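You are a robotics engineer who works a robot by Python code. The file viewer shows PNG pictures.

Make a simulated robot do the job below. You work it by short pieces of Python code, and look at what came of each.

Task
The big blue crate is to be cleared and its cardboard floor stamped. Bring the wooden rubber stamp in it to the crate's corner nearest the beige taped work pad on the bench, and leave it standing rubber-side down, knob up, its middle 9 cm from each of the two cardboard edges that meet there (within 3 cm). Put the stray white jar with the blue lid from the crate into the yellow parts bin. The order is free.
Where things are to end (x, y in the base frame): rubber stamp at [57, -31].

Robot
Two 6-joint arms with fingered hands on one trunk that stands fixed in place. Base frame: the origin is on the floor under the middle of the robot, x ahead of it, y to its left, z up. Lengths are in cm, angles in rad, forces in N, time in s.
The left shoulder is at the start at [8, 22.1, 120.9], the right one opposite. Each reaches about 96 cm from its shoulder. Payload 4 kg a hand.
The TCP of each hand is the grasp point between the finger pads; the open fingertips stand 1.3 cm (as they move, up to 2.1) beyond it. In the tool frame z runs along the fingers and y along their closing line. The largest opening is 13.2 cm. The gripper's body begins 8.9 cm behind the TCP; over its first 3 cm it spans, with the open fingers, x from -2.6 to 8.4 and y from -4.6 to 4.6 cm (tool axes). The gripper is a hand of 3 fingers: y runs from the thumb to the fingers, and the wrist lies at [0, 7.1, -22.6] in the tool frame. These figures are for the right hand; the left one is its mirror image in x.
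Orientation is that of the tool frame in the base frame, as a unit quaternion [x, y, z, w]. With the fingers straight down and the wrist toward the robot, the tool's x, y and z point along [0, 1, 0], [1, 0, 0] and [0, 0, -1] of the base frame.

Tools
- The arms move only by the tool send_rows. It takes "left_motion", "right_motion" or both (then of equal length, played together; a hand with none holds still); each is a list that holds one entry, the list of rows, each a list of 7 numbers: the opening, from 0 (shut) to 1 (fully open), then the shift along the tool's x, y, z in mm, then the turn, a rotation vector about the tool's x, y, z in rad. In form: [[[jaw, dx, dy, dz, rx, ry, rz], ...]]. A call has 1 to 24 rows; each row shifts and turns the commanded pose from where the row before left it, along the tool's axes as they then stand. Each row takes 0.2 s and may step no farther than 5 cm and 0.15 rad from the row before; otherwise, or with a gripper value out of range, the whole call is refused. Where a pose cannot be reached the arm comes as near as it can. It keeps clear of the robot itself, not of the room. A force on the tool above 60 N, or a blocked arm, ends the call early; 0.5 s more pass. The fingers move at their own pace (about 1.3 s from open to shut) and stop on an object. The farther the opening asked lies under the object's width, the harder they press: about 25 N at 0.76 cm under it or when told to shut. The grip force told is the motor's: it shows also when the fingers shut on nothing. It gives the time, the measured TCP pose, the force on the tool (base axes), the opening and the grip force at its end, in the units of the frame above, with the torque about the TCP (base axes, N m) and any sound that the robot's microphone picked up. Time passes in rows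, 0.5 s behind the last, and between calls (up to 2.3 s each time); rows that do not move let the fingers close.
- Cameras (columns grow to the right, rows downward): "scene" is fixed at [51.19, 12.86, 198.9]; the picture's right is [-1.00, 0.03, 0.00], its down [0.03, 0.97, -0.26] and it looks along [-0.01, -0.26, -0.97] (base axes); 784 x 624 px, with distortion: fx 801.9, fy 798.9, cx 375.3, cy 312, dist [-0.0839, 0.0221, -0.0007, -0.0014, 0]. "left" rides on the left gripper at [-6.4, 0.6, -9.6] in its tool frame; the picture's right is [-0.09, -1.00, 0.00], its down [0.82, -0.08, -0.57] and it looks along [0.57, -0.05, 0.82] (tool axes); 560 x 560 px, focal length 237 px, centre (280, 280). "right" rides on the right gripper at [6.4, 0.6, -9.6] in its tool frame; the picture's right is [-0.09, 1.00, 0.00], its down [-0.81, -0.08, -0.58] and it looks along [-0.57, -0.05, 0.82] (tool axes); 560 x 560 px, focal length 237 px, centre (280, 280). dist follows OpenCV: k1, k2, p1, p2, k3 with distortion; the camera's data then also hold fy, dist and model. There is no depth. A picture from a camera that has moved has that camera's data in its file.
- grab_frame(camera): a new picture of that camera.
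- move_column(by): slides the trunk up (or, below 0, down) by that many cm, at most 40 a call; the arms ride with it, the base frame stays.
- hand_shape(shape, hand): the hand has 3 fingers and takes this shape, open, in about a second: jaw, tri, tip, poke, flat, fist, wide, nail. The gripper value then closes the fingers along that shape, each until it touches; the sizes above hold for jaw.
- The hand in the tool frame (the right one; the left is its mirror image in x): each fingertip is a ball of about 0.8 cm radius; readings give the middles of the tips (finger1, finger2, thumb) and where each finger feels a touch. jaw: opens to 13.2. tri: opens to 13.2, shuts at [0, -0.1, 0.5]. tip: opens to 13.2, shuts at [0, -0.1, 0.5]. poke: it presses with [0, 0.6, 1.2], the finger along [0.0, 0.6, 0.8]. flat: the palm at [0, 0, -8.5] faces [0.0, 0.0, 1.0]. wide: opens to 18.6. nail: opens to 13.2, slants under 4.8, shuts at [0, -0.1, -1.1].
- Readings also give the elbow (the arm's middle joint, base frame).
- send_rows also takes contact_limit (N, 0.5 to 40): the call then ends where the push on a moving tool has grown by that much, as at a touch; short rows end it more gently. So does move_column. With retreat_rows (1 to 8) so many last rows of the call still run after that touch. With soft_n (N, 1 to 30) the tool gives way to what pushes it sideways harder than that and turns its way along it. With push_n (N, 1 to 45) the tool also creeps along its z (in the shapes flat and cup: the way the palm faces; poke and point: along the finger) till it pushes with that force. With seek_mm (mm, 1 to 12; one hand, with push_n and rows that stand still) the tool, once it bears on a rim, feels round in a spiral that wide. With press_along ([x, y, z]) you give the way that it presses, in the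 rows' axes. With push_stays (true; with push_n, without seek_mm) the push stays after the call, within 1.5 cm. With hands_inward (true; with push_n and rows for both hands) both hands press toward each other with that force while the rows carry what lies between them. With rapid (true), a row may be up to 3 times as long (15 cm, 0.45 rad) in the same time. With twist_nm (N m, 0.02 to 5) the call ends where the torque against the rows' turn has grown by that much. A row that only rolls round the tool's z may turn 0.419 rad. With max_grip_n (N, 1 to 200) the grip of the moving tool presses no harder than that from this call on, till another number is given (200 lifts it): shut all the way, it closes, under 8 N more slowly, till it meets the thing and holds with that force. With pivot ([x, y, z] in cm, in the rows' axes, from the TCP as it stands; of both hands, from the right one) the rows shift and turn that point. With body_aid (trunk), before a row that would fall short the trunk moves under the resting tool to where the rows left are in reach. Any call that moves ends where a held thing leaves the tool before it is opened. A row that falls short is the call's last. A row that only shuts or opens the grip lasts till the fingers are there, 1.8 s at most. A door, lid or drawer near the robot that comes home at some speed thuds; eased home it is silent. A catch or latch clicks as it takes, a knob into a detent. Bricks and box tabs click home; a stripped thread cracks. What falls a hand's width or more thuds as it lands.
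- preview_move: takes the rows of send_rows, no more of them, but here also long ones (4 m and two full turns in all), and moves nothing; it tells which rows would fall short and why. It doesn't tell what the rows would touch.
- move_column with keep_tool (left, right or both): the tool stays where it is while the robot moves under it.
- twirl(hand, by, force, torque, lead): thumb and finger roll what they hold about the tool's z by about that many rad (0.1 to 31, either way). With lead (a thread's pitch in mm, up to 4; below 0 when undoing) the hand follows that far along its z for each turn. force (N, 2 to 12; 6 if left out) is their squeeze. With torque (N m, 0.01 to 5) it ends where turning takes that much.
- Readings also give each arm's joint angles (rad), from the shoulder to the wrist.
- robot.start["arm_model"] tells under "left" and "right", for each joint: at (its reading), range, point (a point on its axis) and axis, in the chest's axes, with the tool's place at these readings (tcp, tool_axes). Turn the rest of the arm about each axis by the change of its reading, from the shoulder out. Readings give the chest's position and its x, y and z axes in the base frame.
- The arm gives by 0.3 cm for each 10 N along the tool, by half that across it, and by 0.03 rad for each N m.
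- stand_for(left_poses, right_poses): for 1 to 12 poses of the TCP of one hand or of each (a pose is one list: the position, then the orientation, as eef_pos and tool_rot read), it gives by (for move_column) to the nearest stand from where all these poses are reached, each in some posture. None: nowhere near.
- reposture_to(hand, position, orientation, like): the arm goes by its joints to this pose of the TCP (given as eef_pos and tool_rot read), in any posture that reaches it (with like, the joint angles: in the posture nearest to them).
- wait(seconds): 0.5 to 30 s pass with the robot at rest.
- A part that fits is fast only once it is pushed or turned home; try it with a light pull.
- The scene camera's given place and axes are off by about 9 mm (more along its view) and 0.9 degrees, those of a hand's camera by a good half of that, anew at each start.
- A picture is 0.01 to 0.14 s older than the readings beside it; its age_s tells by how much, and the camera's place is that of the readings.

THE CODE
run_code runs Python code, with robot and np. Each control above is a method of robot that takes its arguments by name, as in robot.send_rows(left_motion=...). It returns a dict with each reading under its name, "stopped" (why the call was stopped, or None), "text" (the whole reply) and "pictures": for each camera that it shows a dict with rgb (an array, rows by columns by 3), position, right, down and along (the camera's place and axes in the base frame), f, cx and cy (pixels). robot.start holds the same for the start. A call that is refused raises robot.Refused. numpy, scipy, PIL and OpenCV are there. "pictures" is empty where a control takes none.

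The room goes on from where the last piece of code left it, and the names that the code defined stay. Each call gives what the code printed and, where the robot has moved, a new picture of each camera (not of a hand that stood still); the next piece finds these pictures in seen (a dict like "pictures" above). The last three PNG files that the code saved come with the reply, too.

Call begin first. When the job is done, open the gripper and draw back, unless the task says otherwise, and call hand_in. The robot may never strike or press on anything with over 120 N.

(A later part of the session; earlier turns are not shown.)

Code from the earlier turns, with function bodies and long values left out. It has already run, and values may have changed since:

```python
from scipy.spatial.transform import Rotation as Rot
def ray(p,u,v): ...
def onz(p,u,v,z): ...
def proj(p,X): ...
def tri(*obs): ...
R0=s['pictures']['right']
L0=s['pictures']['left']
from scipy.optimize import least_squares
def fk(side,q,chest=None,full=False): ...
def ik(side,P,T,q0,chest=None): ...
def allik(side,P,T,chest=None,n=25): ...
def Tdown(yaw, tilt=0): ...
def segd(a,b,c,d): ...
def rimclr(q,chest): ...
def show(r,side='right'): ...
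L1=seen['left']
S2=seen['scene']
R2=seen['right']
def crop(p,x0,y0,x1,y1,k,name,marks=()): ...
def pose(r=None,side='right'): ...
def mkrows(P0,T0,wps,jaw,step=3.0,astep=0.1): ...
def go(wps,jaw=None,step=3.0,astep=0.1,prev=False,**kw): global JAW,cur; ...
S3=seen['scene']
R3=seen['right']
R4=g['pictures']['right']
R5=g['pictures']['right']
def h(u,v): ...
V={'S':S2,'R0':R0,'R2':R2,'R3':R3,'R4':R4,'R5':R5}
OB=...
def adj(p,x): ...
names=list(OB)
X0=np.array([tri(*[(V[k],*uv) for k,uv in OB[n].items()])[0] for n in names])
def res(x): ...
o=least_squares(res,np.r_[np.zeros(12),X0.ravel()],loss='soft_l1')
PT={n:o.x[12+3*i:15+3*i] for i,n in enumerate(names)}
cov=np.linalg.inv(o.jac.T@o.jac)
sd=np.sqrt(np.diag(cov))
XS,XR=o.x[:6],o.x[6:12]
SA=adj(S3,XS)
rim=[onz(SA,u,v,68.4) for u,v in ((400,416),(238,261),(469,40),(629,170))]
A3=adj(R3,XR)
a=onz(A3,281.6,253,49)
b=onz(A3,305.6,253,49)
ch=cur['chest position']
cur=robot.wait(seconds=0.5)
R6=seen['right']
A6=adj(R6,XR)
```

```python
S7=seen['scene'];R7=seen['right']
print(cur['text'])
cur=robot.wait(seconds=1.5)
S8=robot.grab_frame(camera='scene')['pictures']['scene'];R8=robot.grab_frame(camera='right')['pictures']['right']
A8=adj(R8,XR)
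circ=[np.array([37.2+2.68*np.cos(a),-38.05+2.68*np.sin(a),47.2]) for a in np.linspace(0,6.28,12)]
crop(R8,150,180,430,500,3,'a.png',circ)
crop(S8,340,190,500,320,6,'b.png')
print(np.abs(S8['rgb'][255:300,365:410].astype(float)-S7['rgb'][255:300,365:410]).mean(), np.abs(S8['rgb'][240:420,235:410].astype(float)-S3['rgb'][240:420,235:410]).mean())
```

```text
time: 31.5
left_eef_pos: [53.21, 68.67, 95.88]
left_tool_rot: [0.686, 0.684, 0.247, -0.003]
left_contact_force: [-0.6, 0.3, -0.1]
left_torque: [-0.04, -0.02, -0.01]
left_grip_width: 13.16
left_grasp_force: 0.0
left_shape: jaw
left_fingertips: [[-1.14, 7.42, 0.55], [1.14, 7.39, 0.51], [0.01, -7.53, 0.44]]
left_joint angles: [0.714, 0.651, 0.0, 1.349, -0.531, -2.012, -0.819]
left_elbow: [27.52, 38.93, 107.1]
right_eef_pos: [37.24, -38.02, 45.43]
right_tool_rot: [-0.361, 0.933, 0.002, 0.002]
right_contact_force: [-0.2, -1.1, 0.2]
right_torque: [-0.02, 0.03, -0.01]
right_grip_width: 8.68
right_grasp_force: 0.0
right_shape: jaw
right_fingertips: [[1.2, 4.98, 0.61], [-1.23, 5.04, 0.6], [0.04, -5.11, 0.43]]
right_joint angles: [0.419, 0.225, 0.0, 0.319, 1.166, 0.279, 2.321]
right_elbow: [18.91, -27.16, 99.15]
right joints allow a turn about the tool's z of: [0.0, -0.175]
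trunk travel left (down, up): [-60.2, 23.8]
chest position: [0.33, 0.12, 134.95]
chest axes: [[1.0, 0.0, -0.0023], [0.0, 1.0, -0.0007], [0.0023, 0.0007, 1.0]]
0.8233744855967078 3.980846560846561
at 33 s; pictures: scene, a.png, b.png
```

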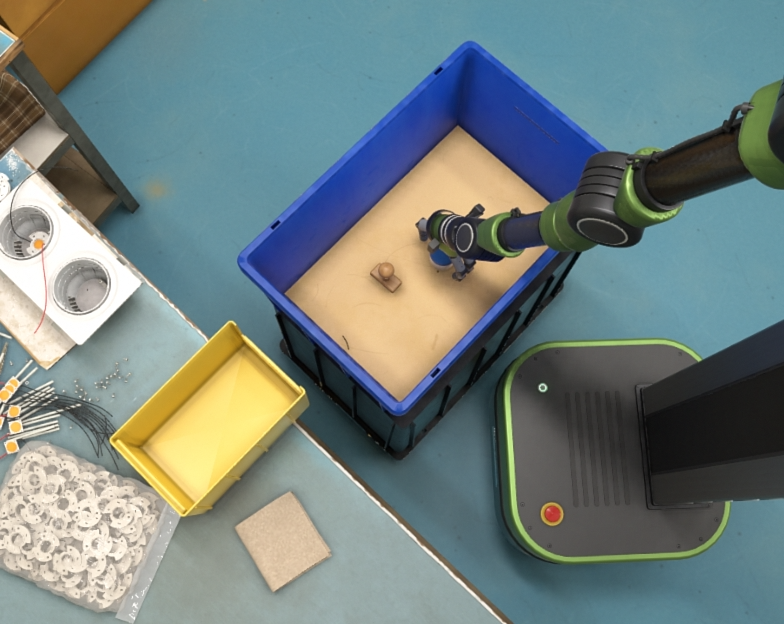

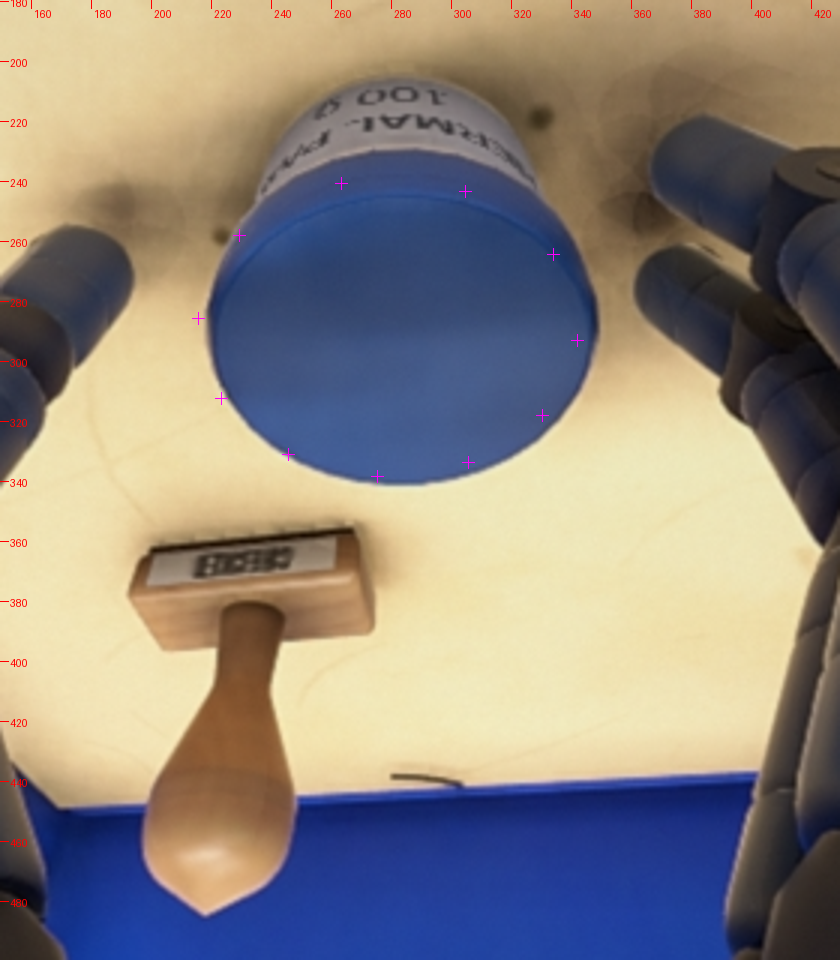

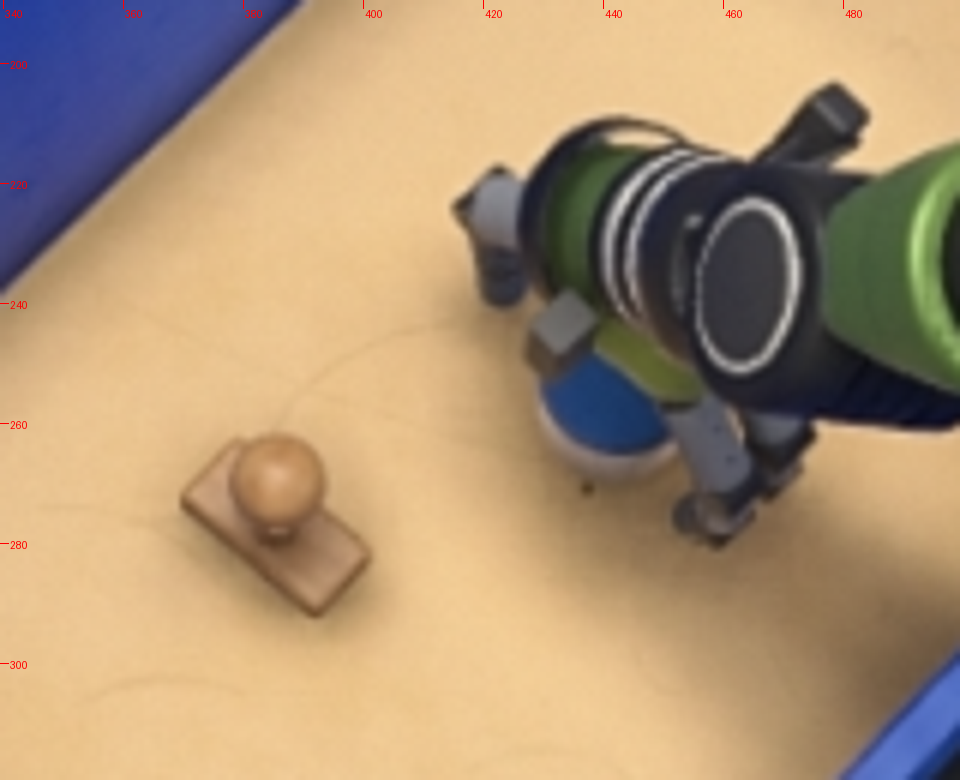

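```python
cur=robot.send_rows(right_motion=[[[0,0,0,0,0,0,0]]*4],max_grip_n=12);JAW=0
print('\n'.join(l for l in cur['text'].split('\n') if not l.startswith('left')))
if 4<cur['right_grip_width']<6:
    P,T=pose()
    go([(P+[0,0,3],T)],step=0.5)
    cur=robot.wait(seconds=0.5);show(cur)
```

```text
time: 35.8
right_eef_pos: [37.25, -38.03, 45.42]
right_tool_rot: [-0.361, 0.933, 0.001, 0.003]
right_contact_force: [0.2, 0.4, -0.1]
right_mean force: [0.13, 0.18, 0.18]
right_torque: [-0.01, 0.03, -0.01]
right_grip_width: 4.13
right_grasp_force: 11.9
right_shape: jaw
right_fingertips: [[1.22, 2.87, 0.47], [-1.2, 2.98, 0.49], [0.02, -2.87, 0.36]]
right_touch: [[0.89, 2.44, 0.57], [-0.97, 2.43, 0.58], [-0.08, -2.3, 0.44]]
right_joint angles: [0.419, 0.225, 0.0, 0.318, 1.164, 0.279, 2.323]
right_elbow: [18.91, -27.16, 99.15]
right joints allow a turn about the tool's z of: [0.0, -0.175]
trunk travel left (down, up): [-60.2, 23.8]
chest position: [0.34, 0.11, 134.95]
chest axes: [[1.0, 0.0, -0.0024], [0.0, 1.0, -0.0007], [0.0024, 0.0007, 1.0]]
stopped None
  eef_pos [37.28, -38.05, 48.26];  tool_rot [-0.36, 0.933, 0.001, 0.003];  contact_force [0.2, 0.2, -1.4];  torque [0.02, 0.01, 0.0];  grip_width 4.13;  grasp_force 11.9;  joint angles [0.422, 0.026, 0.0, 0.771, 2.061, 0.29, 1.391];  elbow [12.24, -24.16, 97.41];
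  chest [0.3, 0.13, 134.95]
  > right_touch: [[0.92, 2.31, 0.54], [-0.87, 2.34, 0.55], [-0.09, -2.27, 0.4]]
stopped None
  eef_pos [37.26, -38.05, 48.25];  tool_rot [-0.36, 0.933, 0.001, 0.003];  contact_force [0.3, -0.1, -0.8];  torque [-0.02, -0.03, 0.01];  grip_width 4.13;  grasp_force 12.2;  joint angles [0.424, 0.026, 0.0, 0.771, 2.061, 0.288, 1.391];  elbow [12.24, -24.16, 97.41];
  chest [0.31, 0.12, 134.95]
  > right_touch: [[0.87, 2.35, 0.54], [-0.87, 2.32, 0.6], [-0.06, -2.29, 0.47]]
at 38 s; pictures: scene, right
```

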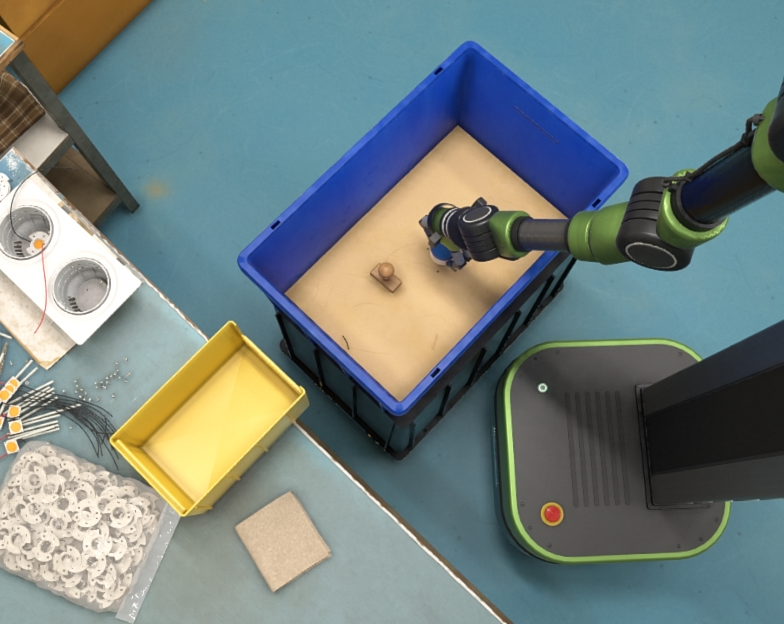

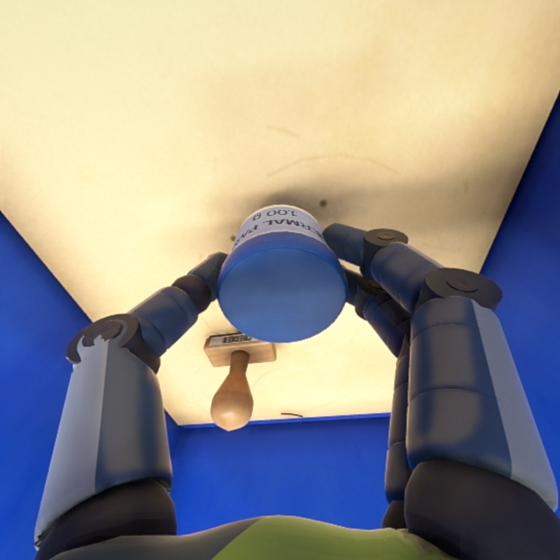

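```python
go([([38,-37.5,56],Tdown(130)),([46,-34,82],Tdown(130))],step=1.5,astep=0.06)
ch=cur['chest position']
def tiltpath(qa,qb,ch):
    out=[]
    for t in np.linspace(0,1,21):
        P,T=fk('right',qa+(qb-qa)*t,ch);out.append(np.r_[P,np.degrees(np.arccos(-T[2,2]))])
    out=np.array(out);return out[:,3].max().round(1),out[:,:3].min(0),out[:,:3].max(0)
for P in ([55,-35,82],[62,-35,82],[68,-35,82],[72,-35,82]):
  for ya,yb in ((140,200),(150,200),(150,215)):
    qa,e1=ik('right',np.array(P,float),Tdown(ya),[.3,0,0,1.5,2.6,1,.9],ch)
    qb,e2=ik('right',np.array(P,float),Tdown(yb),[.3,0,0,1.5,.5,-1,2.5],ch)
    print(P,ya,yb,qa,round(e1,2),qb,round(e2,2),tiltpath(qa,qb,ch))
for dz in (0,-4,-7):
  for P in ([73,1,98],[73,1,79]):
    for y in (225,):
      print(dz,P,ik('right',np.array(P,float),Tdown(y),[.3,0,0,1.5,.5,-1,2.5],np.array(ch)+[0,0,dz]))
```

```text
stopped None
  eef_pos [46.08, -33.79, 81.96];  tool_rot [-0.342, 0.94, -0.001, 0.001];  contact_force [-0.3, -0.1, -1.4];  torque [0.01, -0.02, 0.02];  grip_width 4.13;  grasp_force 12.2;  joint angles [0.194, -0.093, 0.0, 1.993, 2.714, 1.339, 0.658];  elbow [8.27, -22.08, 97.04];
  chest [0.33, 0.14, 134.95]
  > right_touch: [[0.82, 2.34, 0.45], [-0.84, 2.41, 0.49], [-0.13, -2.33, 0.38]]
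code18:7: RuntimeWarning: invalid value encountered in arccos
  P,T=fk('right',qa+(qb-qa)*t,ch);out.append(np.r_[P,np.degrees(np.arccos(-T[2,2]))])
[55, -35, 82] 140 200 [0.2  0.13 0.   1.74 2.81 1.25 0.5 ] 0.0 [ 0.37  0.15  0.    1.71  0.45 -1.32  2.44] 0.0 (np.float64(nan), array([ 55.  , -45.25,  82.  ]), array([ 72.27, -32.  , 102.21]))
[55, -35, 82] 150 200 [0.19 0.11 0.   1.75 2.86 1.2  0.35] 1.03 [ 0.37  0.15  0.    1.71  0.45 -1.32  2.44] 0.0 (np.float64(nan), array([ 55.  , -44.86,  81.96]), array([ 72.13, -31.84, 102.19]))
[55, -35, 82] 150 215 [0.19 0.11 0.   1.75 2.86 1.2  0.35] 1.03 [ 0.39  0.18  0.    1.66  0.58 -1.45  2.19] 0.0 (np.float64(nan), array([ 55.  , -45.07,  81.96]), array([ 72.8 , -31.82, 102.42]))
[62, -35, 82] 140 200 [0.17 0.31 0.   1.49 2.79 1.2  0.55] 0.0 [ 0.31  0.32  0.    1.47  0.43 -1.24  2.45] 0.0 (np.float64(nan), array([ 62.  , -44.34,  82.  ]), array([ 79.08, -31.76, 100.66]))
[62, -35, 82] 150 200 [0.18 0.3  0.   1.51 2.86 1.15 0.38] 0.67 [ 0.31  0.32  0.    1.47  0.43 -1.24  2.45] 0.0 (np.float64(nan), array([ 62.  , -44.27,  81.97]), array([ 78.86, -31.69, 100.72]))
[62, -35, 82] 150 215 [0.18 0.3  0.   1.51 2.86 1.15 0.38] 0.67 [ 0.34  0.36  0.    1.41  0.56 -1.36  2.19] 0.0 (np.float64(nan), array([ 62.  , -44.51,  81.97]), array([ 79.49, -31.78, 100.83]))
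[68, -35, 82] 140 200 [0.15 0.48 0.   1.23 2.76 1.12 0.61] 0.0 [ 0.28  0.49  0.    1.21  0.43 -1.15  2.45] 0.0 (np.float64(nan), array([ 68.  , -43.37,  82.  ]), array([ 84.64, -31.83,  98.56]))
[68, -35, 82] 150 200 [0.17 0.47 0.   1.25 2.86 1.07 0.41] 0.32 [ 0.28  0.49  0.    1.21  0.43 -1.15  2.45] 0.0 (np.float64(nan), array([ 68.  , -43.6 ,  81.98]), array([ 84.4 , -31.83,  98.7 ]))
[68, -35, 82] 150 215 [0.17 0.47 0.   1.25 2.86 1.07 0.41] 0.32 [ 0.3   0.53  0.    1.14  0.56 -1.26  2.17] 0.0 (np.float64(nan), array([ 68.  , -43.88,  81.98]), array([ 84.99, -32.03,  98.69]))
[72, -35, 82] 140 200 [0.14 0.62 0.   1.   2.74 1.04 0.66] 0.0 [ 0.26  0.62  0.    0.99  0.44 -1.06  2.42] 0.0 (np.float64(nan), array([ 72.  , -42.54,  82.  ]), array([ 88.02, -32.05,  96.55]))
[72, -35, 82] 150 200 [0.16 0.6  0.   1.04 2.86 0.99 0.44] 0.03 [ 0.26  0.62  0.    0.99  0.44 -1.06  2.42] 0.0 (np.float64(nan), array([ 72.  , -43.02,  82.  ]), array([ 87.77, -32.12,  96.78]))
[72, -35, 82] 150 215 [0.16 0.6  0.   1.04 2.86 0.99 0.44] 0.03 [ 0.29  0.67  0.    0.9   0.58 -1.16  2.13] 0.0 (np.float64(nan), array([ 72.  , -43.34,  82.  ]), array([ 88.32, -32.45,  96.64]))
0 [73, 1, 98] (array([-0.29,  0.79,  0.  ,  1.15,  0.32, -1.32,  2.67]), np.float64(1.8181057563211595e-14))
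0 [73, 1, 79] (array([-0.29,  0.81,  0.  ,  0.56,  0.44, -0.79,  2.43]), np.float64(3.531943271303562e-14))
-4 [73, 1, 98] (array([-0.29,  0.83,  0.  ,  1.2 ,  0.31, -1.41,  2.7 ]), np.float64(5.6052244495395534e-14))
-4 [73, 1, 79] (array([-0.29,  0.76,  0.  ,  0.78,  0.39, -0.94,  2.52]), np.float64(2.87270365874183e-14))
-7 [73, 1, 98] (array([-0.29,  0.87,  0.  ,  1.22,  0.31, -1.46,  2.72]), np.float64(3.2509460078032626e-14))
-7 [73, 1, 79] (array([-0.29,  0.75,  0.  ,  0.89,  0.36, -1.03,  2.56]), np.float64(5.043189597003452e-14))
at 44 s; pictures: scene, right
```

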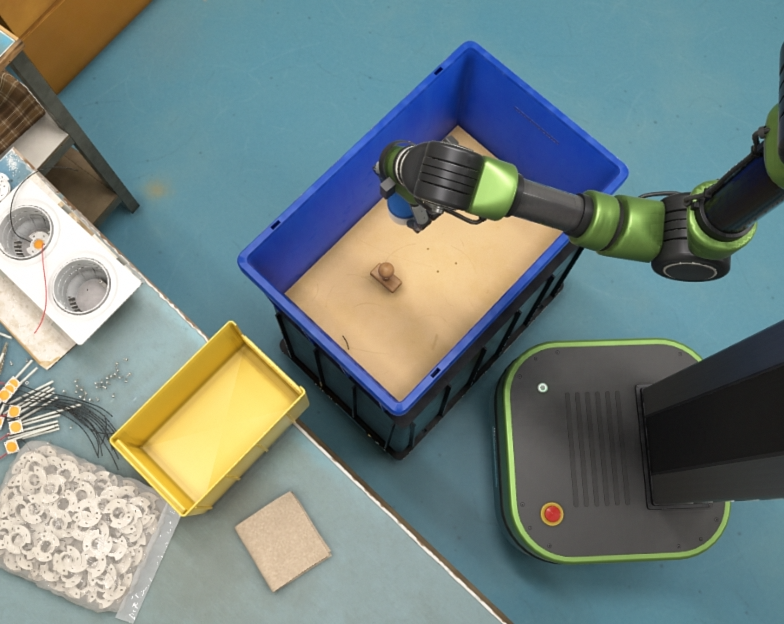

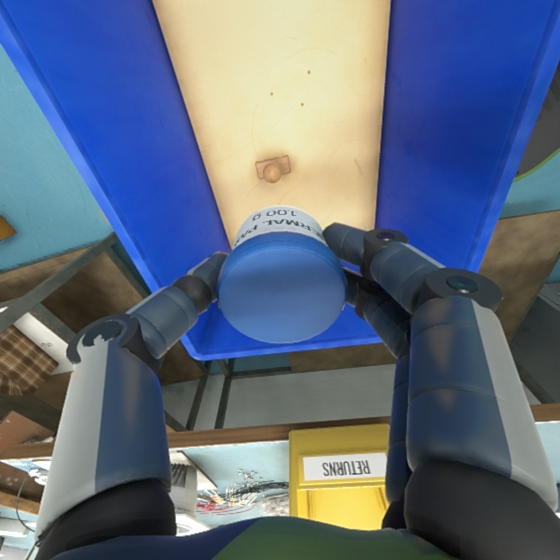

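```python
def tiltpath(qa,qb,ch):
    out=[]
    for t in np.linspace(0,1,21):
        P,T=fk('right',qa+(qb-qa)*t,ch);out.append(np.r_[P,np.degrees(np.arccos(min(1,-T[2,2])))])
    out=np.array(out);return out[:,3].max().round(1),out[:,:3].min(0),out[:,:3].max(0)
print('fan base',tri((L0,268,330),(L1,305,245)))
o_,d_=ray(L1,229,440);print([o_+d_*t for t in (25,30,35,40)])
for dz in (15,20,23):
 c2=np.array(ch)+[0,0,dz]
 print('left',dz,ik('left',*pose(side='left'),cur['left_joint angles'],c2))
 for P in ([46,-34,79],[52,-34,79],[56,-34,79]):
  for ya,yb in ((150,180),(150,195)):
    qa,e1=ik('right',np.array(P,float),Tdown(ya),[.3,0,0,1.5,2.6,1,.9],c2)
    qb,e2=ik('right',np.array(P,float),Tdown(yb),[.3,0,0,1.5,.5,-1,2.5],c2)
    print(dz,P,ya,yb,qa,round(e1,2),qb,round(e2,2),tiltpath(qa,qb,c2))
```

```text
fan base (array([55.6 , 84.83, 78.52]), array([0.06, 0.06]))
[array([ 54.58,  84.21, 103.4 ]), array([ 55.31,  89.15, 103.61]), array([ 56.03,  94.1 , 103.83]), array([ 56.76,  99.04, 104.04])]
left 15 (array([ 0.71,  0.6 ,  0.  ,  0.98, -0.48, -1.65, -0.62]), np.float64(4.335290460305993e-14))
15 [46, -34, 79] 150 180 [ 0.25 -0.1   0.    1.46  2.86  0.7   0.42] 0.13 [ 0.37 -0.09  0.    1.45  0.35 -0.73  2.58] 0.0 (np.float64(38.2), array([ 46.  , -40.59,  78.99]), array([ 58.27, -32.73,  88.21]))
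15 [46, -34, 79] 150 195 [ 0.25 -0.1   0.    1.46  2.86  0.7   0.42] 0.13 [ 0.42 -0.07  0.    1.43  0.56 -0.87  2.2 ] 0.0 (np.float64(39.2), array([ 46.  , -41.03,  78.99]), array([ 58.73, -33.19,  88.47]))
15 [52, -34, 79] 150 180 [0.22 0.06 0.   1.28 2.84 0.7  0.47] 0.0 [ 0.32  0.06  0.    1.28  0.31 -0.7   2.65] 0.0 (np.float64(37.3), array([ 52.  , -40.03,  79.  ]), array([ 64.19, -32.36,  87.9 ]))
15 [52, -34, 79] 150 195 [0.22 0.06 0.   1.28 2.84 0.7  0.47] 0.0 [ 0.36  0.09  0.    1.25  0.53 -0.82  2.26] 0.0 (np.float64(37.7), array([ 52.  , -40.45,  79.  ]), array([ 64.53, -32.88,  88.02]))
15 [56, -34, 79] 150 180 [0.2  0.18 0.   1.14 2.81 0.67 0.52] 0.0 [ 0.29  0.18  0.    1.14  0.3  -0.66  2.68] 0.0 (np.float64(35.6), array([ 56.  , -39.48,  79.  ]), array([ 67.85, -32.23,  87.33]))
15 [56, -34, 79] 150 195 [0.2  0.18 0.   1.14 2.81 0.67 0.52] 0.0 [ 0.32  0.2   0.    1.11  0.53 -0.77  2.27] 0.0 (np.float64(35.8), array([ 56.  , -39.89,  79.  ]), array([ 68.12, -32.79,  87.37]))
left 20 (array([ 0.71,  0.64,  0.  ,  0.77, -0.48, -1.49, -0.53]), np.float64(7.630222985404078e-11))
20 [46, -34, 79] 150 180 [ 0.26 -0.04  0.    1.24  2.81  0.55  0.49] 0.0 [ 0.37 -0.03  0.    1.24  0.43 -0.58  2.48] 0.0 (np.float64(29.1), array([ 46.  , -39.16,  79.  ]), array([ 55.93, -33.25,  85.29]))
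20 [46, -34, 79] 150 195 [ 0.26 -0.04  0.    1.24  2.81  0.55  0.49] 0.0 [ 0.42 -0.01  0.    1.21  0.65 -0.73  2.08] 0.0 (np.float64(30.2), array([ 46.  , -39.59,  79.  ]), array([ 56.49, -33.56,  85.57]))
20 [52, -34, 79] 150 180 [0.22 0.13 0.   1.04 2.75 0.53 0.58] 0.0 [ 0.32  0.13  0.    1.04  0.4  -0.54  2.55] 0.0 (np.float64(27.2), array([ 52.  , -38.39,  79.  ]), array([ 61.55, -32.99,  84.74]))
20 [52, -34, 79] 150 195 [0.22 0.13 0.   1.04 2.75 0.53 0.58] 0.0 [ 0.36  0.16  0.    1.    0.64 -0.67  2.11] 0.0 (np.float64(27.7), array([ 52.  , -38.77,  79.  ]), array([ 61.94, -33.43,  84.86]))
20 [56, -34, 79] 150 180 [0.2  0.26 0.   0.86 2.69 0.49 0.65] 0.0 [ 0.29  0.26  0.    0.86  0.4  -0.48  2.56] 0.0 (np.float64(24.4), array([ 56.  , -37.68,  79.  ]), array([ 64.77, -32.98,  83.95]))
20 [56, -34, 79] 150 195 [0.2  0.26 0.   0.86 2.69 0.49 0.65] 0.0 [ 0.33  0.29  0.    0.82  0.67 -0.61  2.09] 0.0 (np.float64(24.5), array([ 56.  , -38.05,  79.  ]), array([ 65.05, -33.46,  83.95]))
left 23 (array([ 0.71,  0.7 ,  0.  ,  0.56, -0.49, -1.37, -0.47]), np.float64(2.3742056947791496e-11))
23 [46, -34, 79] 150 180 [0.26 0.01 0.   1.09 2.74 0.45 0.57] 0.0 [ 0.37  0.02  0.    1.08  0.52 -0.49  2.39] 0.0 (np.float64(23.0), array([ 46.  , -38.06,  79.  ]), array([ 54.16, -33.54,  83.56]))
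23 [46, -34, 79] 150 195 [0.26 0.01 0.   1.09 2.74 0.45 0.57] 0.0 [ 0.42  0.04  0.    1.05  0.73 -0.65  1.97] 0.0 (np.float64(24.2), array([ 46.  , -38.48,  79.  ]), array([ 54.79, -33.78,  83.82]))
23 [52, -34, 79] 150 180 [0.22 0.2  0.   0.85 2.65 0.42 0.69] 0.0 [ 0.32  0.2   0.    0.85  0.5  -0.42  2.43] 0.0 (np.float64(20.0), array([ 52.  , -37.16,  79.  ]), array([ 59.35, -33.43,  82.79]))
23 [52, -34, 79] 150 195 [0.22 0.2  0.   0.85 2.65 0.42 0.69] 0.0 [ 0.36  0.23  0.    0.81  0.76 -0.57  1.97] 0.0 (np.float64(20.5), array([ 52.  , -37.51,  79.  ]), array([ 59.76, -33.73,  82.88]))
23 [56, -34, 79] 150 180 [0.2  0.36 0.   0.6  2.51 0.35 0.86] 0.0 [ 0.29  0.36  0.    0.61  0.57 -0.34  2.37] 0.0 (np.float64(15.2), array([ 56.  , -36.16,  79.  ]), array([ 61.8 , -33.58,  81.64]))
23 [56, -34, 79] 150 195 [0.2  0.36 0.   0.6  2.51 0.35 0.86] 0.0 [ 0.33  0.4   0.    0.53  0.87 -0.48  1.86] 0.0 (np.float64(15.0), array([ 56.  , -36.46,  79.  ]), array([ 61.97, -33.89,  81.57]))
at 44 s; pictures: none, as the robot has not moved
```

```python
go([([54,-37,80],Tdown(130))],step=1.5)
cur=robot.move_column(by=20,keep_tool='both');show(cur);show(cur,'left')
```

```text
stopped None
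  eef_pos [53.95, -37.22, 80.1];  tool_rot [-0.342, 0.94, -0.001, -0.001];  contact_force [0.4, 0.7, -1.0];  torque [-0.02, 0.01, 0.0];  grip_width 4.13;  grasp_force 12.2;  joint angles [0.232, 0.119, 0.0, 1.7, 2.726, 1.255, 0.656];  elbow [15.96, -24.06, 97.83];
  chest [0.44, 0.15, 134.9]
  > right_touch: [[0.88, 2.29, 0.48], [-0.92, 2.41, 0.5], [-0.12, -2.27, 0.42]]
stopped None
  eef_pos [53.93, -37.16, 80.11];  tool_rot [-0.341, 0.94, -0.002, -0.001];  contact_force [-0.3, 0.3, -1.4];  torque [0.0, -0.02, 0.03];  grip_width 4.13;  grasp_force 11.8;  joint angles [0.234, 0.223, 0.0, 0.962, 2.503, 0.698, 1.037];  elbow [19.55, -24.75, 119.28];
  chest [0.53, 0.09, 154.86]
  > right_touch: [[0.87, 2.27, 0.55], [-0.93, 2.41, 0.5], [-0.11, -2.25, 0.4]]
stopped None
  eef_pos [53.18, 68.67, 95.91];  tool_rot [0.686, 0.684, 0.247, -0.003];  contact_force [-0.2, -0.1, 0.1];  torque [0.0, -0.01, 0.02];  grip_width 13.16;  grasp_force 0.0;  joint angles [0.716, 0.623, 0.0, 0.812, -0.475, -1.513, -0.545];  elbow [26.85, 38.71, 126.78];
  chest [0.53, 0.09, 154.86]
  > right_touch: [[0.87, 2.27, 0.55], [-0.93, 2.41, 0.5], [-0.11, -2.25, 0.4]]
at 49 s; pictures: scene, right
```

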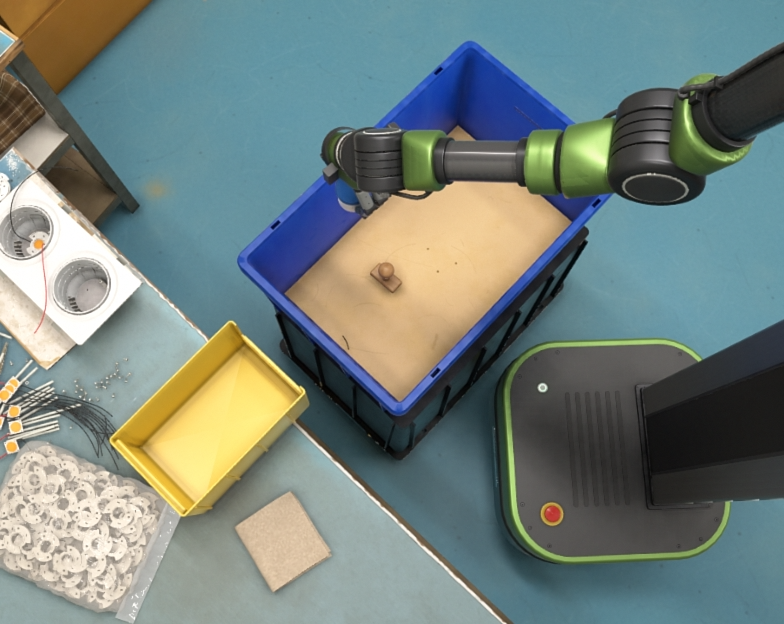

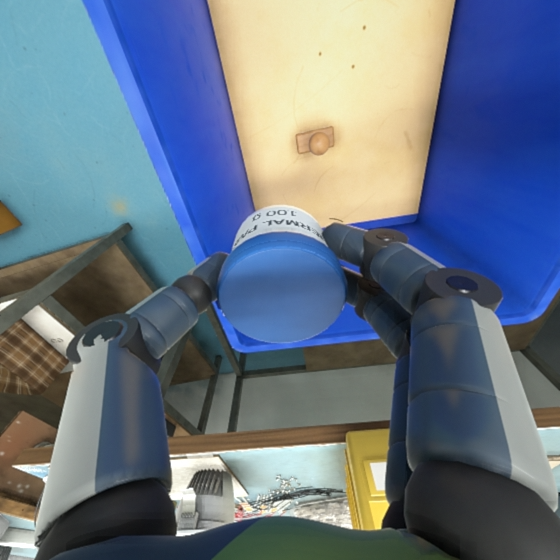

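```python
ch=cur['chest position']
go([([57,-37,79.5],Tdown(150))],step=1.5,astep=0.06)
P=np.array([57,-37,80.]);T=Tdown(190)
qb,e=ik('right',P,T,[.3,0,0,1.5,.5,-1,2.5],ch);print(qb,e,tiltpath(np.array(cur['right_joint angles']),qb,ch))
cur=robot.reposture_to(hand='right',position=P.tolist(),orientation=Rot.from_matrix(T).as_quat().tolist(),like=qb.tolist());show(cur)
```

```text
stopped None
  eef_pos [57.08, -37.21, 79.46];  tool_rot [-0.5, 0.866, 0.003, 0.001];  contact_force [-0.3, -0.7, -0.8];  torque [0.0, -0.01, -0.02];  grip_width 4.14;  grasp_force 11.5;  joint angles [0.267, 0.309, 0.0, 0.817, 2.78, 0.469, 0.529];  elbow [22.18, -26.16, 120.16];
  chest [0.53, 0.09, 154.86]
  > right_touch: [[0.86, 2.32, 0.37], [-0.9, 2.32, 0.37], [-0.05, -2.39, 0.45]]
[ 0.37  0.32  0.    0.81  0.62 -0.6   2.17] 4.220976266854762e-14 (np.float64(25.5), array([ 57.  , -41.7 ,  79.73]), array([ 66.16, -36.54,  85.07]))
Traceback (most recent call last):
  File "code21", line 6, in <module>
    cur=robot.reposture_to(hand='right',position=P.tolist(),orientation=Rot.from_matrix(T).as_quat().tolist(),like=qb.tolist());show(cur)
Refused: it found no way there; nothing moved
at 51 s; pictures: scene, right
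```

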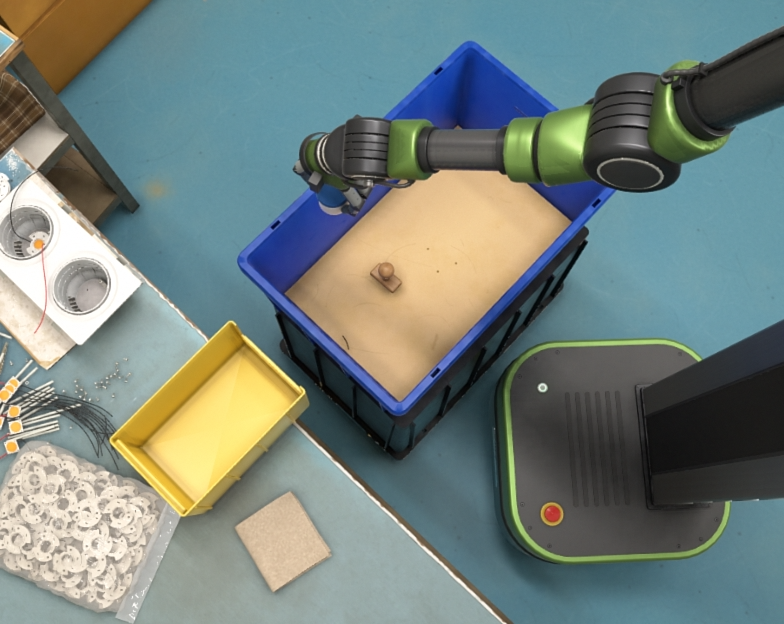

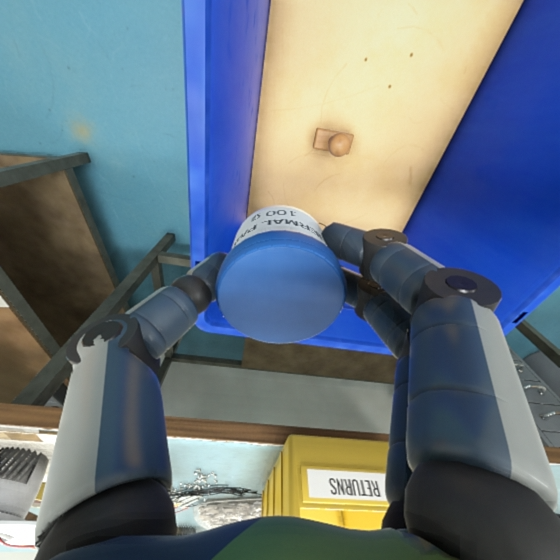

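```python
ch=cur['chest position'];qa=np.array(cur['right_joint angles'])
for P in ([60,-37,79],[61,-37,79],[62,-37,79]):
    for y in (150,160,165,170):
        print(P,y,ik('right',np.array(P,float),Tdown(y),qa,ch))
print(go([([57,-37,80],Tdown(190))],prev=True))
```

```text
[60, -37, 79] 150 (array([0.25, 0.46, 0.  , 0.54, 2.63, 0.37, 0.7 ]), np.float64(4.761345736631702e-14))
[60, -37, 79] 160 (array([0.26, 0.46, 0.  , 0.54, 2.86, 0.31, 0.33]), np.float64(0.5404187243880988))
[60, -37, 79] 165 (array([0.25, 0.51, 0.  , 0.44, 2.86, 0.26, 0.27]), np.float64(1.4186431369778483))
[60, -37, 79] 170 (array([0.26, 0.7 , 0.  , 0.03, 2.86, 0.05, 0.21]), np.float64(1.587697374902303))
[61, -37, 79] 150 (array([0.24, 0.54, 0.  , 0.4 , 2.53, 0.32, 0.8 ]), np.float64(2.018900321432424e-13))
[61, -37, 79] 160 (array([0.26, 0.54, 0.  , 0.4 , 2.86, 0.26, 0.34]), np.float64(0.266005395064209))
[61, -37, 79] 165 (array([0.27, 0.71, 0.  , 0.03, 2.86, 0.05, 0.27]), np.float64(0.42284301958723836))
[61, -37, 79] 170 (array([0.26, 0.71, 0.  , 0.03, 2.86, 0.04, 0.21]), np.float64(1.3333572571245644))
[62, -37, 79] 150 (array([0.24, 0.64, 0.  , 0.21, 2.31, 0.25, 1.04]), np.float64(0.28740520101547884))
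[62, -37, 79] 160 (array([0.26, 0.64, 0.  , 0.21, 2.77, 0.16, 0.43]), np.float64(0.148467395542167))
[62, -37, 79] 165 (array([0.26, 0.71, 0.  , 0.05, 2.86, 0.06, 0.27]), np.float64(0.4810842375587792))
[62, -37, 79] 170 (array([0.25, 0.71, 0.  , 0.03, 2.86, 0.03, 0.21]), np.float64(1.3073135866355916))
right hand would fall short: row 2, 3, 4, 5, 6, 7 (row 2: joint 4 at its end (1 is at the shoulder); short by 0.2 cm and 0.087 rad; another posture of the arm reaches the last pose; with body_aid the robot looks for a place from which the rows are in reach)
right fingertips at the last pose, as now bent (base frame): [[54.3, -38.5, 79.7], [53.9, -36.2, 79.7], [59.7, -36.4, 79.8]]
at 51 s; pictures: scene
```

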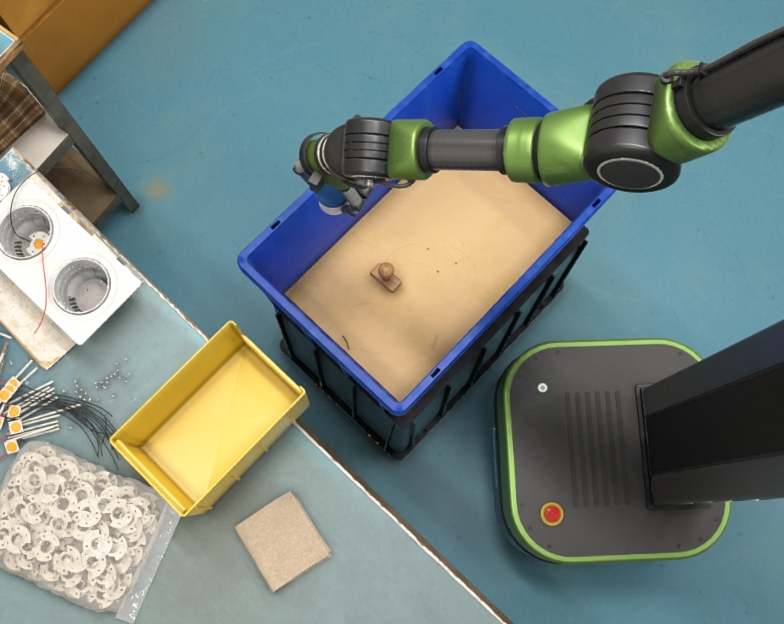

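```python
for P in ([56,-35,z] for z in (78,77,76,75,74.5,74)):
    print(P,ik('right',np.array(P,float),Tdown(150),qa,ch),ik('right',np.array(P,float),Tdown(185),[.3,.4,0,.5,1.2,-.3,1.7],ch))
for P in ([52,-34,z] for z in (76,75,74,73,72.5,72)):
    print(P,ik('right',np.array(P,float),Tdown(150),qa,ch),ik('right',np.array(P,float),Tdown(185),[.3,.4,0,.5,1.2,-.3,1.7],ch))
```

```text
[56, -35, 78] (array([0.22, 0.29, 0.  , 0.79, 2.68, 0.45, 0.65]), np.float64(5.742881414621962e-14)) (array([ 0.32,  0.3 ,  0.  ,  0.78,  0.57, -0.49,  2.3 ]), np.float64(5.2870544732488554e-14))
[56, -35, 77] (array([0.22, 0.32, 0.  , 0.71, 2.63, 0.4 , 0.71]), np.float64(3.3843694388964947e-10)) (array([ 0.32,  0.33,  0.  ,  0.69,  0.63, -0.44,  2.23]), np.float64(4.858857119556811e-11))
[56, -35, 76] (array([0.22, 0.36, 0.  , 0.61, 2.55, 0.35, 0.8 ]), np.float64(4.4172134677777783e-13)) (array([ 0.32,  0.37,  0.  ,  0.59,  0.72, -0.4 ,  2.14]), np.float64(1.0164099162863472e-12))
[56, -35, 75] (array([0.22, 0.41, 0.  , 0.47, 2.39, 0.29, 0.96]), np.float64(8.400601903218512e-14)) (array([ 0.32,  0.43,  0.  ,  0.44,  0.88, -0.34,  1.97]), np.float64(1.7464893728338286e-14))
[56, -35, 74.5] (array([0.22, 0.46, 0.  , 0.37, 2.23, 0.25, 1.13]), np.float64(5.496961890742767e-13)) (array([ 0.32,  0.49,  0.  ,  0.31,  1.07, -0.29,  1.77]), np.float64(6.418625521342352e-14))
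[56, -35, 74] (array([0.22, 0.53, 0.  , 0.21, 1.89, 0.2 , 1.48]), np.float64(0.17441114019964649)) (array([ 0.32,  0.53,  0.  ,  0.21,  1.26, -0.27,  1.57]), np.float64(0.2939991413254524))
[52, -34, 76] (array([0.22, 0.19, 0.  , 0.87, 2.65, 0.42, 0.69]), np.float64(1.7092418290054231e-13)) (array([ 0.33,  0.19,  0.  ,  0.86,  0.61, -0.47,  2.26]), np.float64(2.4836402639568375e-14))
[52, -34, 75] (array([0.22, 0.21, 0.  , 0.79, 2.6 , 0.38, 0.75]), np.float64(1.419075978903115e-10)) (array([ 0.33,  0.22,  0.  ,  0.78,  0.67, -0.43,  2.19]), np.float64(8.421412082689975e-10))
[52, -34, 74] (array([0.22, 0.25, 0.  , 0.7 , 2.52, 0.34, 0.83]), np.float64(7.494771828662252e-14)) (array([ 0.33,  0.26,  0.  ,  0.69,  0.75, -0.39,  2.1 ]), np.float64(2.1635622162440798e-12))
[52, -34, 73] (array([0.22, 0.29, 0.  , 0.6 , 2.39, 0.29, 0.96]), np.float64(6.369562956573553e-14)) (array([ 0.33,  0.3 ,  0.  ,  0.58,  0.87, -0.35,  1.97]), np.float64(2.821461295714804e-14))
[52, -34, 72.5] (array([0.22, 0.32, 0.  , 0.53, 2.3 , 0.26, 1.06]), np.float64(2.5678931450008255e-13)) (array([ 0.33,  0.33,  0.  ,  0.51,  0.96, -0.32,  1.87]), np.float64(1.9697488098111265e-12))
[52, -34, 72] (array([0.22, 0.35, 0.  , 0.45, 2.14, 0.23, 1.22]), np.float64(5.072545522863756e-14)) (array([ 0.33,  0.37,  0.  ,  0.41,  1.11, -0.29,  1.72]), np.float64(1.7892765777584374e-11))
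at 51 s; pictures: none, as the robot has not moved
```

```python
go([([52,-34,76],Tdown(150)),([52,-34,72.2],Tdown(150))],step=0.8,astep=0.06)
ch=cur['chest position'];qa=np.array(cur['right_joint angles'])
qb,e=ik('right',np.array([52,-34,72.2]),Tdown(188),[.3,.4,0,.5,1.2,-.3,1.7],ch);print(qb,tiltpath(qa,qb,ch))
def jpath(qs,n,ch):
    P0,T0=pose();Pf,Tf=fk('right',qs[0],ch);w=[]
    for a,b in zip(qs[:-1],qs[1:]):
        for t in np.linspace(0,1,n+1)[1:]:
            P,T=fk('right',a+(b-a)*t,ch)
            T=Rot.from_matrix(T0@Tf.T@T).as_matrix()
            w.append((P+P0-Pf,T))
    return w
w=jpath([qa,qb],20,ch)
print(go(w,prev=True))
```

```text
stopped None
  eef_pos [51.91, -33.85, 72.3];  tool_rot [-0.499, 0.867, -0.002, -0.002];  contact_force [-0.1, 0.5, -1.3];  torque [-0.01, -0.02, 0.0];  grip_width 4.14;  grasp_force 11.8;  joint angles [0.215, 0.321, 0.0, 0.525, 2.26, 0.262, 1.103];  elbow [23.19, -25.1, 120.45];
  chest [0.51, 0.1, 154.86]
  > right_touch: [[0.93, 2.31, 0.52], [-0.88, 2.33, 0.51], [-0.12, -2.32, 0.46]]
[ 0.34  0.37  0.    0.43  1.09 -0.34  1.7 ] (np.float64(7.6), array([ 52.  , -35.25,  72.2 ]), array([ 55.24, -33.91,  73.47]))
every row is in reach
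right fingertips at the last pose, as now bent (base frame): [[49.1, -35.5, 71.5], [48.7, -33.1, 71.5], [54.6, -33.5, 71.6]]
at 55 s; pictures: scene, right
```

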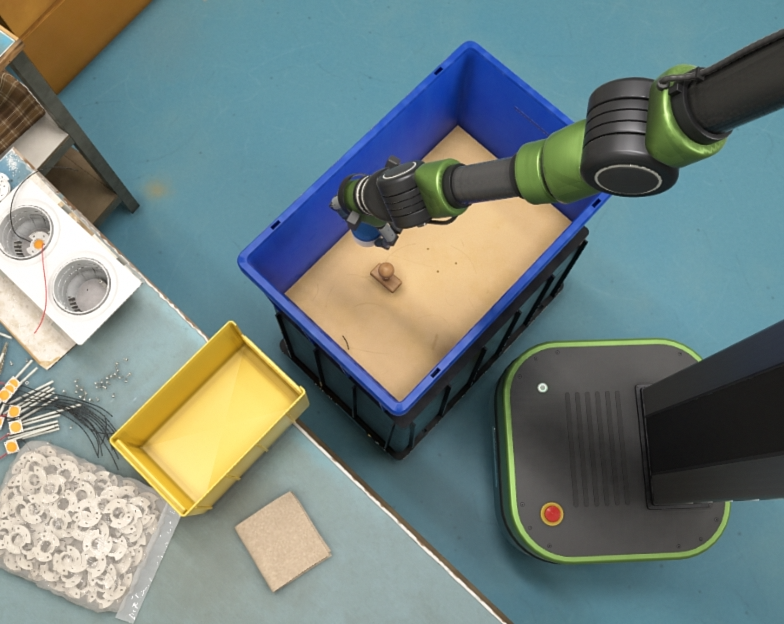

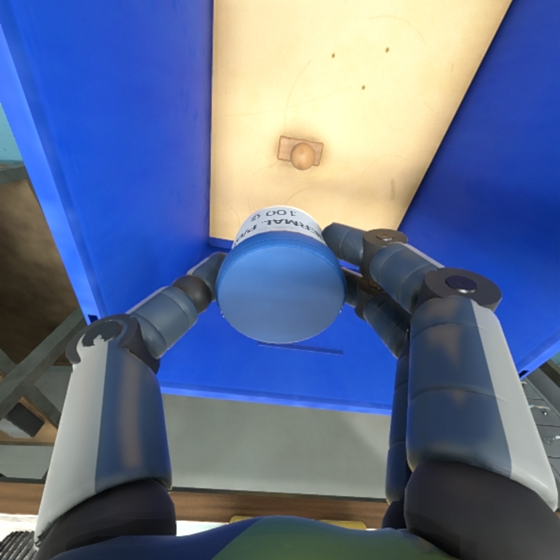

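```python
go(w)
if not cur['stopped'] and cur['right_joint angles'][5]<-0.1:
    go([([52,-34,78],Tdown(195)),([54,-32,98],Tdown(220))],step=1.5,astep=0.06)
```

```text
stopped None
  eef_pos [51.54, -33.78, 71.94];  tool_rot [0.755, -0.656, -0.003, 0.002];  contact_force [0.7, 0.0, -0.9];  torque [0.01, 0.02, 0.0];  grip_width 4.14;  grasp_force 12.1;  joint angles [0.339, 0.358, 0.0, 0.443, 1.082, -0.342, 1.705];  elbow [23.76, -27.99, 121.44];
  chest [0.4, -0.0, 154.99]
  > right_touch: [[0.96, 2.28, 0.48], [-0.91, 2.29, 0.49], [-0.12, -2.3, 0.4]]
stopped None
  eef_pos [54.02, -32.01, 98.13];  tool_rot [0.907, -0.421, 0.002, 0.0];  contact_force [-0.5, 0.1, -1.9];  torque [0.0, 0.0, 0.04];  grip_width 4.15;  grasp_force 11.7;  joint angles [0.347, 0.124, 0.0, 1.628, 0.602, -1.386, 2.089];  elbow [16.03, -25.08, 118.29];
  chest [0.38, 0.01, 154.99]
  > right_touch: [[0.93, 2.35, 0.5], [-0.95, 2.33, 0.43], [-0.19, -2.32, 0.41]]
at 65 s; pictures: scene, right
```

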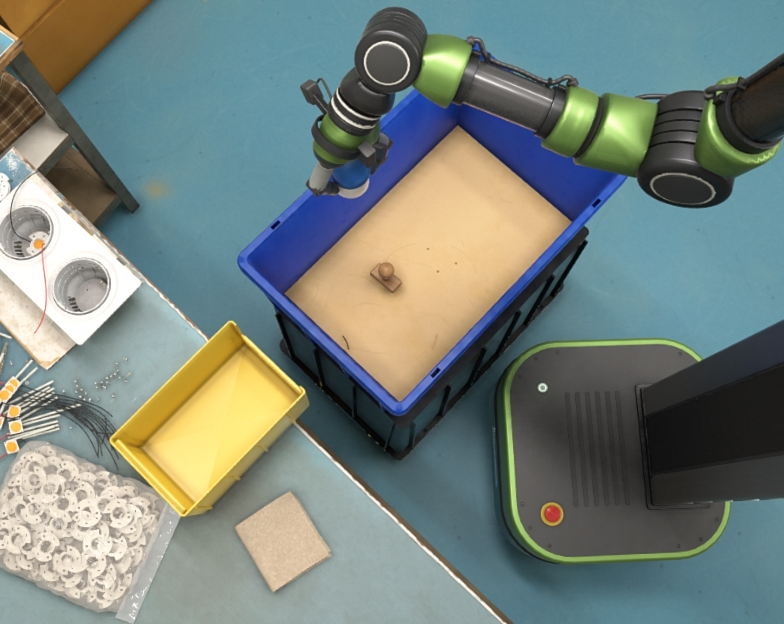

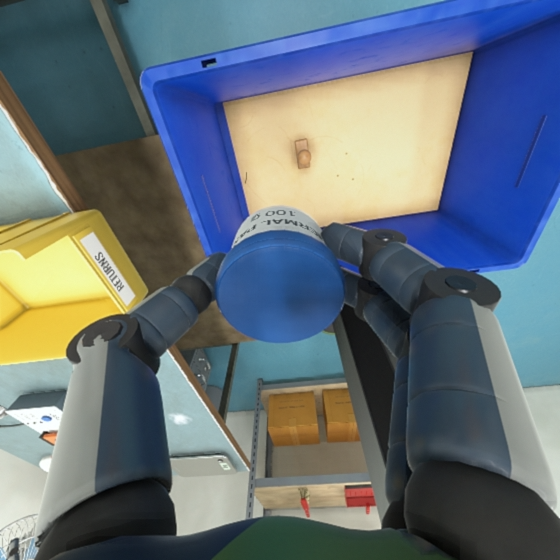

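```python
cur=robot.move_column(by=-20,keep_tool='both');show(cur);show(cur,'left')
wp=[([72.9,0.6,98],Tdown(225))]
t=go(wp,prev=True);print(t)
if t.startswith('every row'):
    go(wp,step=2.0,astep=0.06)
```

```text
stopped None
  eef_pos [53.97, -32.05, 98.15];  tool_rot [0.907, -0.421, 0.004, 0.001];  contact_force [0.3, 0.5, -1.6];  torque [0.01, 0.0, 0.02];  grip_width 4.15;  grasp_force 12.8;  joint angles [0.349, 0.305, 0.0, 2.007, 0.62, -1.848, 2.407];  elbow [21.9, -27.19, 100.53];
  chest [0.43, 0.09, 135.07]
  > right_touch: [[0.98, 2.31, 0.51], [-0.89, 2.37, 0.49], [-0.11, -2.28, 0.42]]
stopped None
  eef_pos [53.23, 68.68, 96.01];  tool_rot [0.686, 0.685, 0.247, -0.004];  contact_force [0.9, 0.2, 0.7];  torque [-0.01, 0.02, 0.01];  grip_width 13.16;  grasp_force 0.0;  joint angles [0.716, 0.649, 0.0, 1.353, -0.531, -2.012, -0.82];  elbow [27.5, 38.88, 107.38];
  chest [0.43, 0.09, 135.07]
  > right_touch: [[0.98, 2.31, 0.51], [-0.89, 2.37, 0.49], [-0.11, -2.28, 0.42]]
every row is in reach
right fingertips at the last pose, as now bent (base frame): [[71.8, -2.3, 97.5], [70.1, -0.6, 97.6], [75.0, 2.6, 97.7]]
stopped None
  eef_pos [72.87, 0.48, 98.07];  tool_rot [0.923, -0.384, 0.0, -0.001];  contact_force [-0.9, 1.3, -1.4];  torque [0.02, -0.02, 0.01];  grip_width 4.12;  grasp_force 12.2;  joint angles [-0.284, 0.775, 0.0, 1.196, 0.325, -1.342, 2.672];  elbow [35.79, -14.01, 110.91];
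  chest [0.47, 0.15, 135.05]
  > right_touch: [[0.93, 2.32, 0.53], [-0.92, 2.24, 0.56], [-0.04, -2.25, 0.4]]
at 73 s; pictures: scene, right
```

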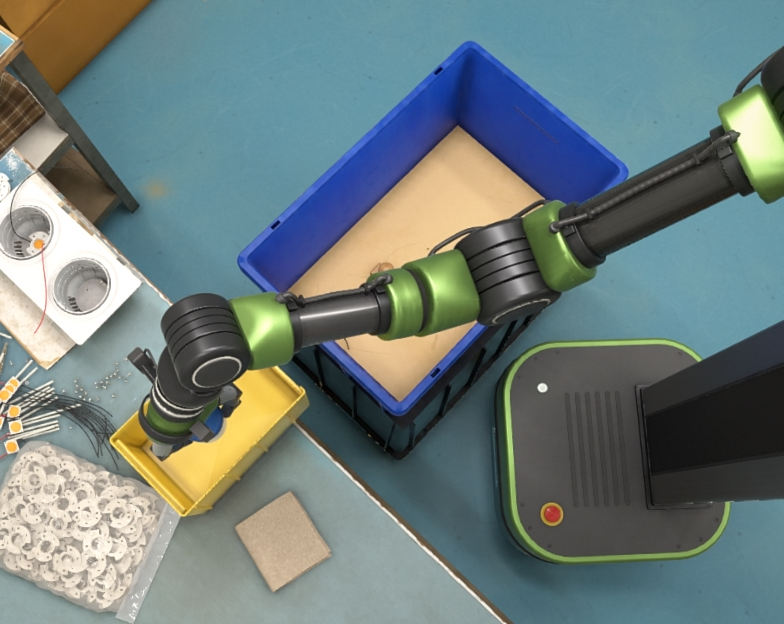

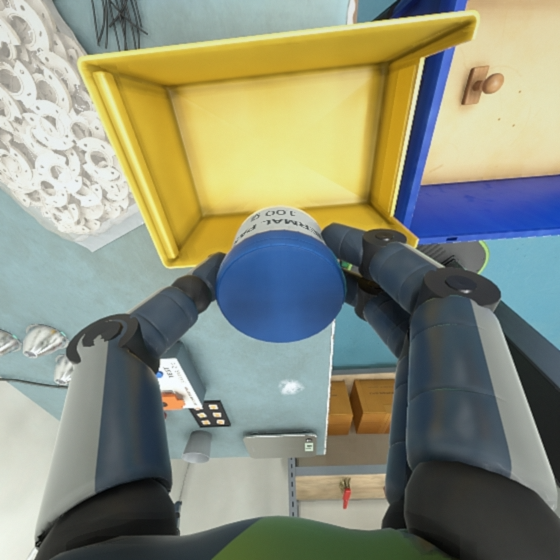

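```python
R9=seen['right'];A9=adj(R9,XR);P,T=pose()
for n,uv,uvs in (('b1',(479,12),(230,321)),('b2',(418,240),(304.5,391)),('b3',(79,58),(109.5,440)),('b4',(165,267),(182.5,515))):
    X=onz(A9,*uv,88.35);X2,e=tri((A9,*uv),(SA,*uvs));print(n,PT[n],X,T.T@(X-P),X2,e)
for uv in ((168,88),(201,217),(390,62),(370,203)):
    X=onz(A9,*uv,76.45);print(X,T.T@(X-P))
print(tri((A9,168,88),(SA,140,447)))
crop(R9,60,0,500,290,3,'a.png',[PT[n] for n in('b1','b2','b3','b4','bf')]+[[72.9,.6,76.45]])
print(go([([72.9,0.6,78.3],Tdown(225))],prev=True))
```

```text
b1 [ 71.72 -14.58  88.36] [ 71.43 -14.7   88.35] [ 9.76 11.74  9.69] [ 71.59 -14.42  88.87] [0.01 0.01]
b2 [61.07 -4.24 88.44] [61.38 -5.   88.35] [-4.21 12.03  9.7 ] [61.1  -4.68 87.91] [0.34 0.34]
b3 [88.18  2.02 88.27] [87.78  1.79 88.35] [  9.59 -11.48   9.73] [88.32  2.01 87.54] [0.08 0.08]
b4 [77.59 12.37 88.37] [77.38 12.45 88.35] [ -5.3  -11.62   9.75] [77.48 12.32 88.55] [0.11 0.11]
[86.88  1.92 76.45] [  8.87 -10.91  21.63]
[77.43 11.83 76.45] [ -4.82 -11.19  21.64]
[ 71.26 -14.07  76.45] [ 9.2  11.44 21.59]
[61.48 -4.32 76.45] [-4.61 11.51 21.6 ]
(array([87.26,  2.01, 75.97]), array([0.22, 0.22]))
every row is in reach
right fingertips at the last pose, as now bent (base frame): [[71.8, -2.1, 77.8], [70.1, -0.4, 77.8], [75.0, 2.8, 77.9]]
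at 73 s; pictures: scene, a.png
```

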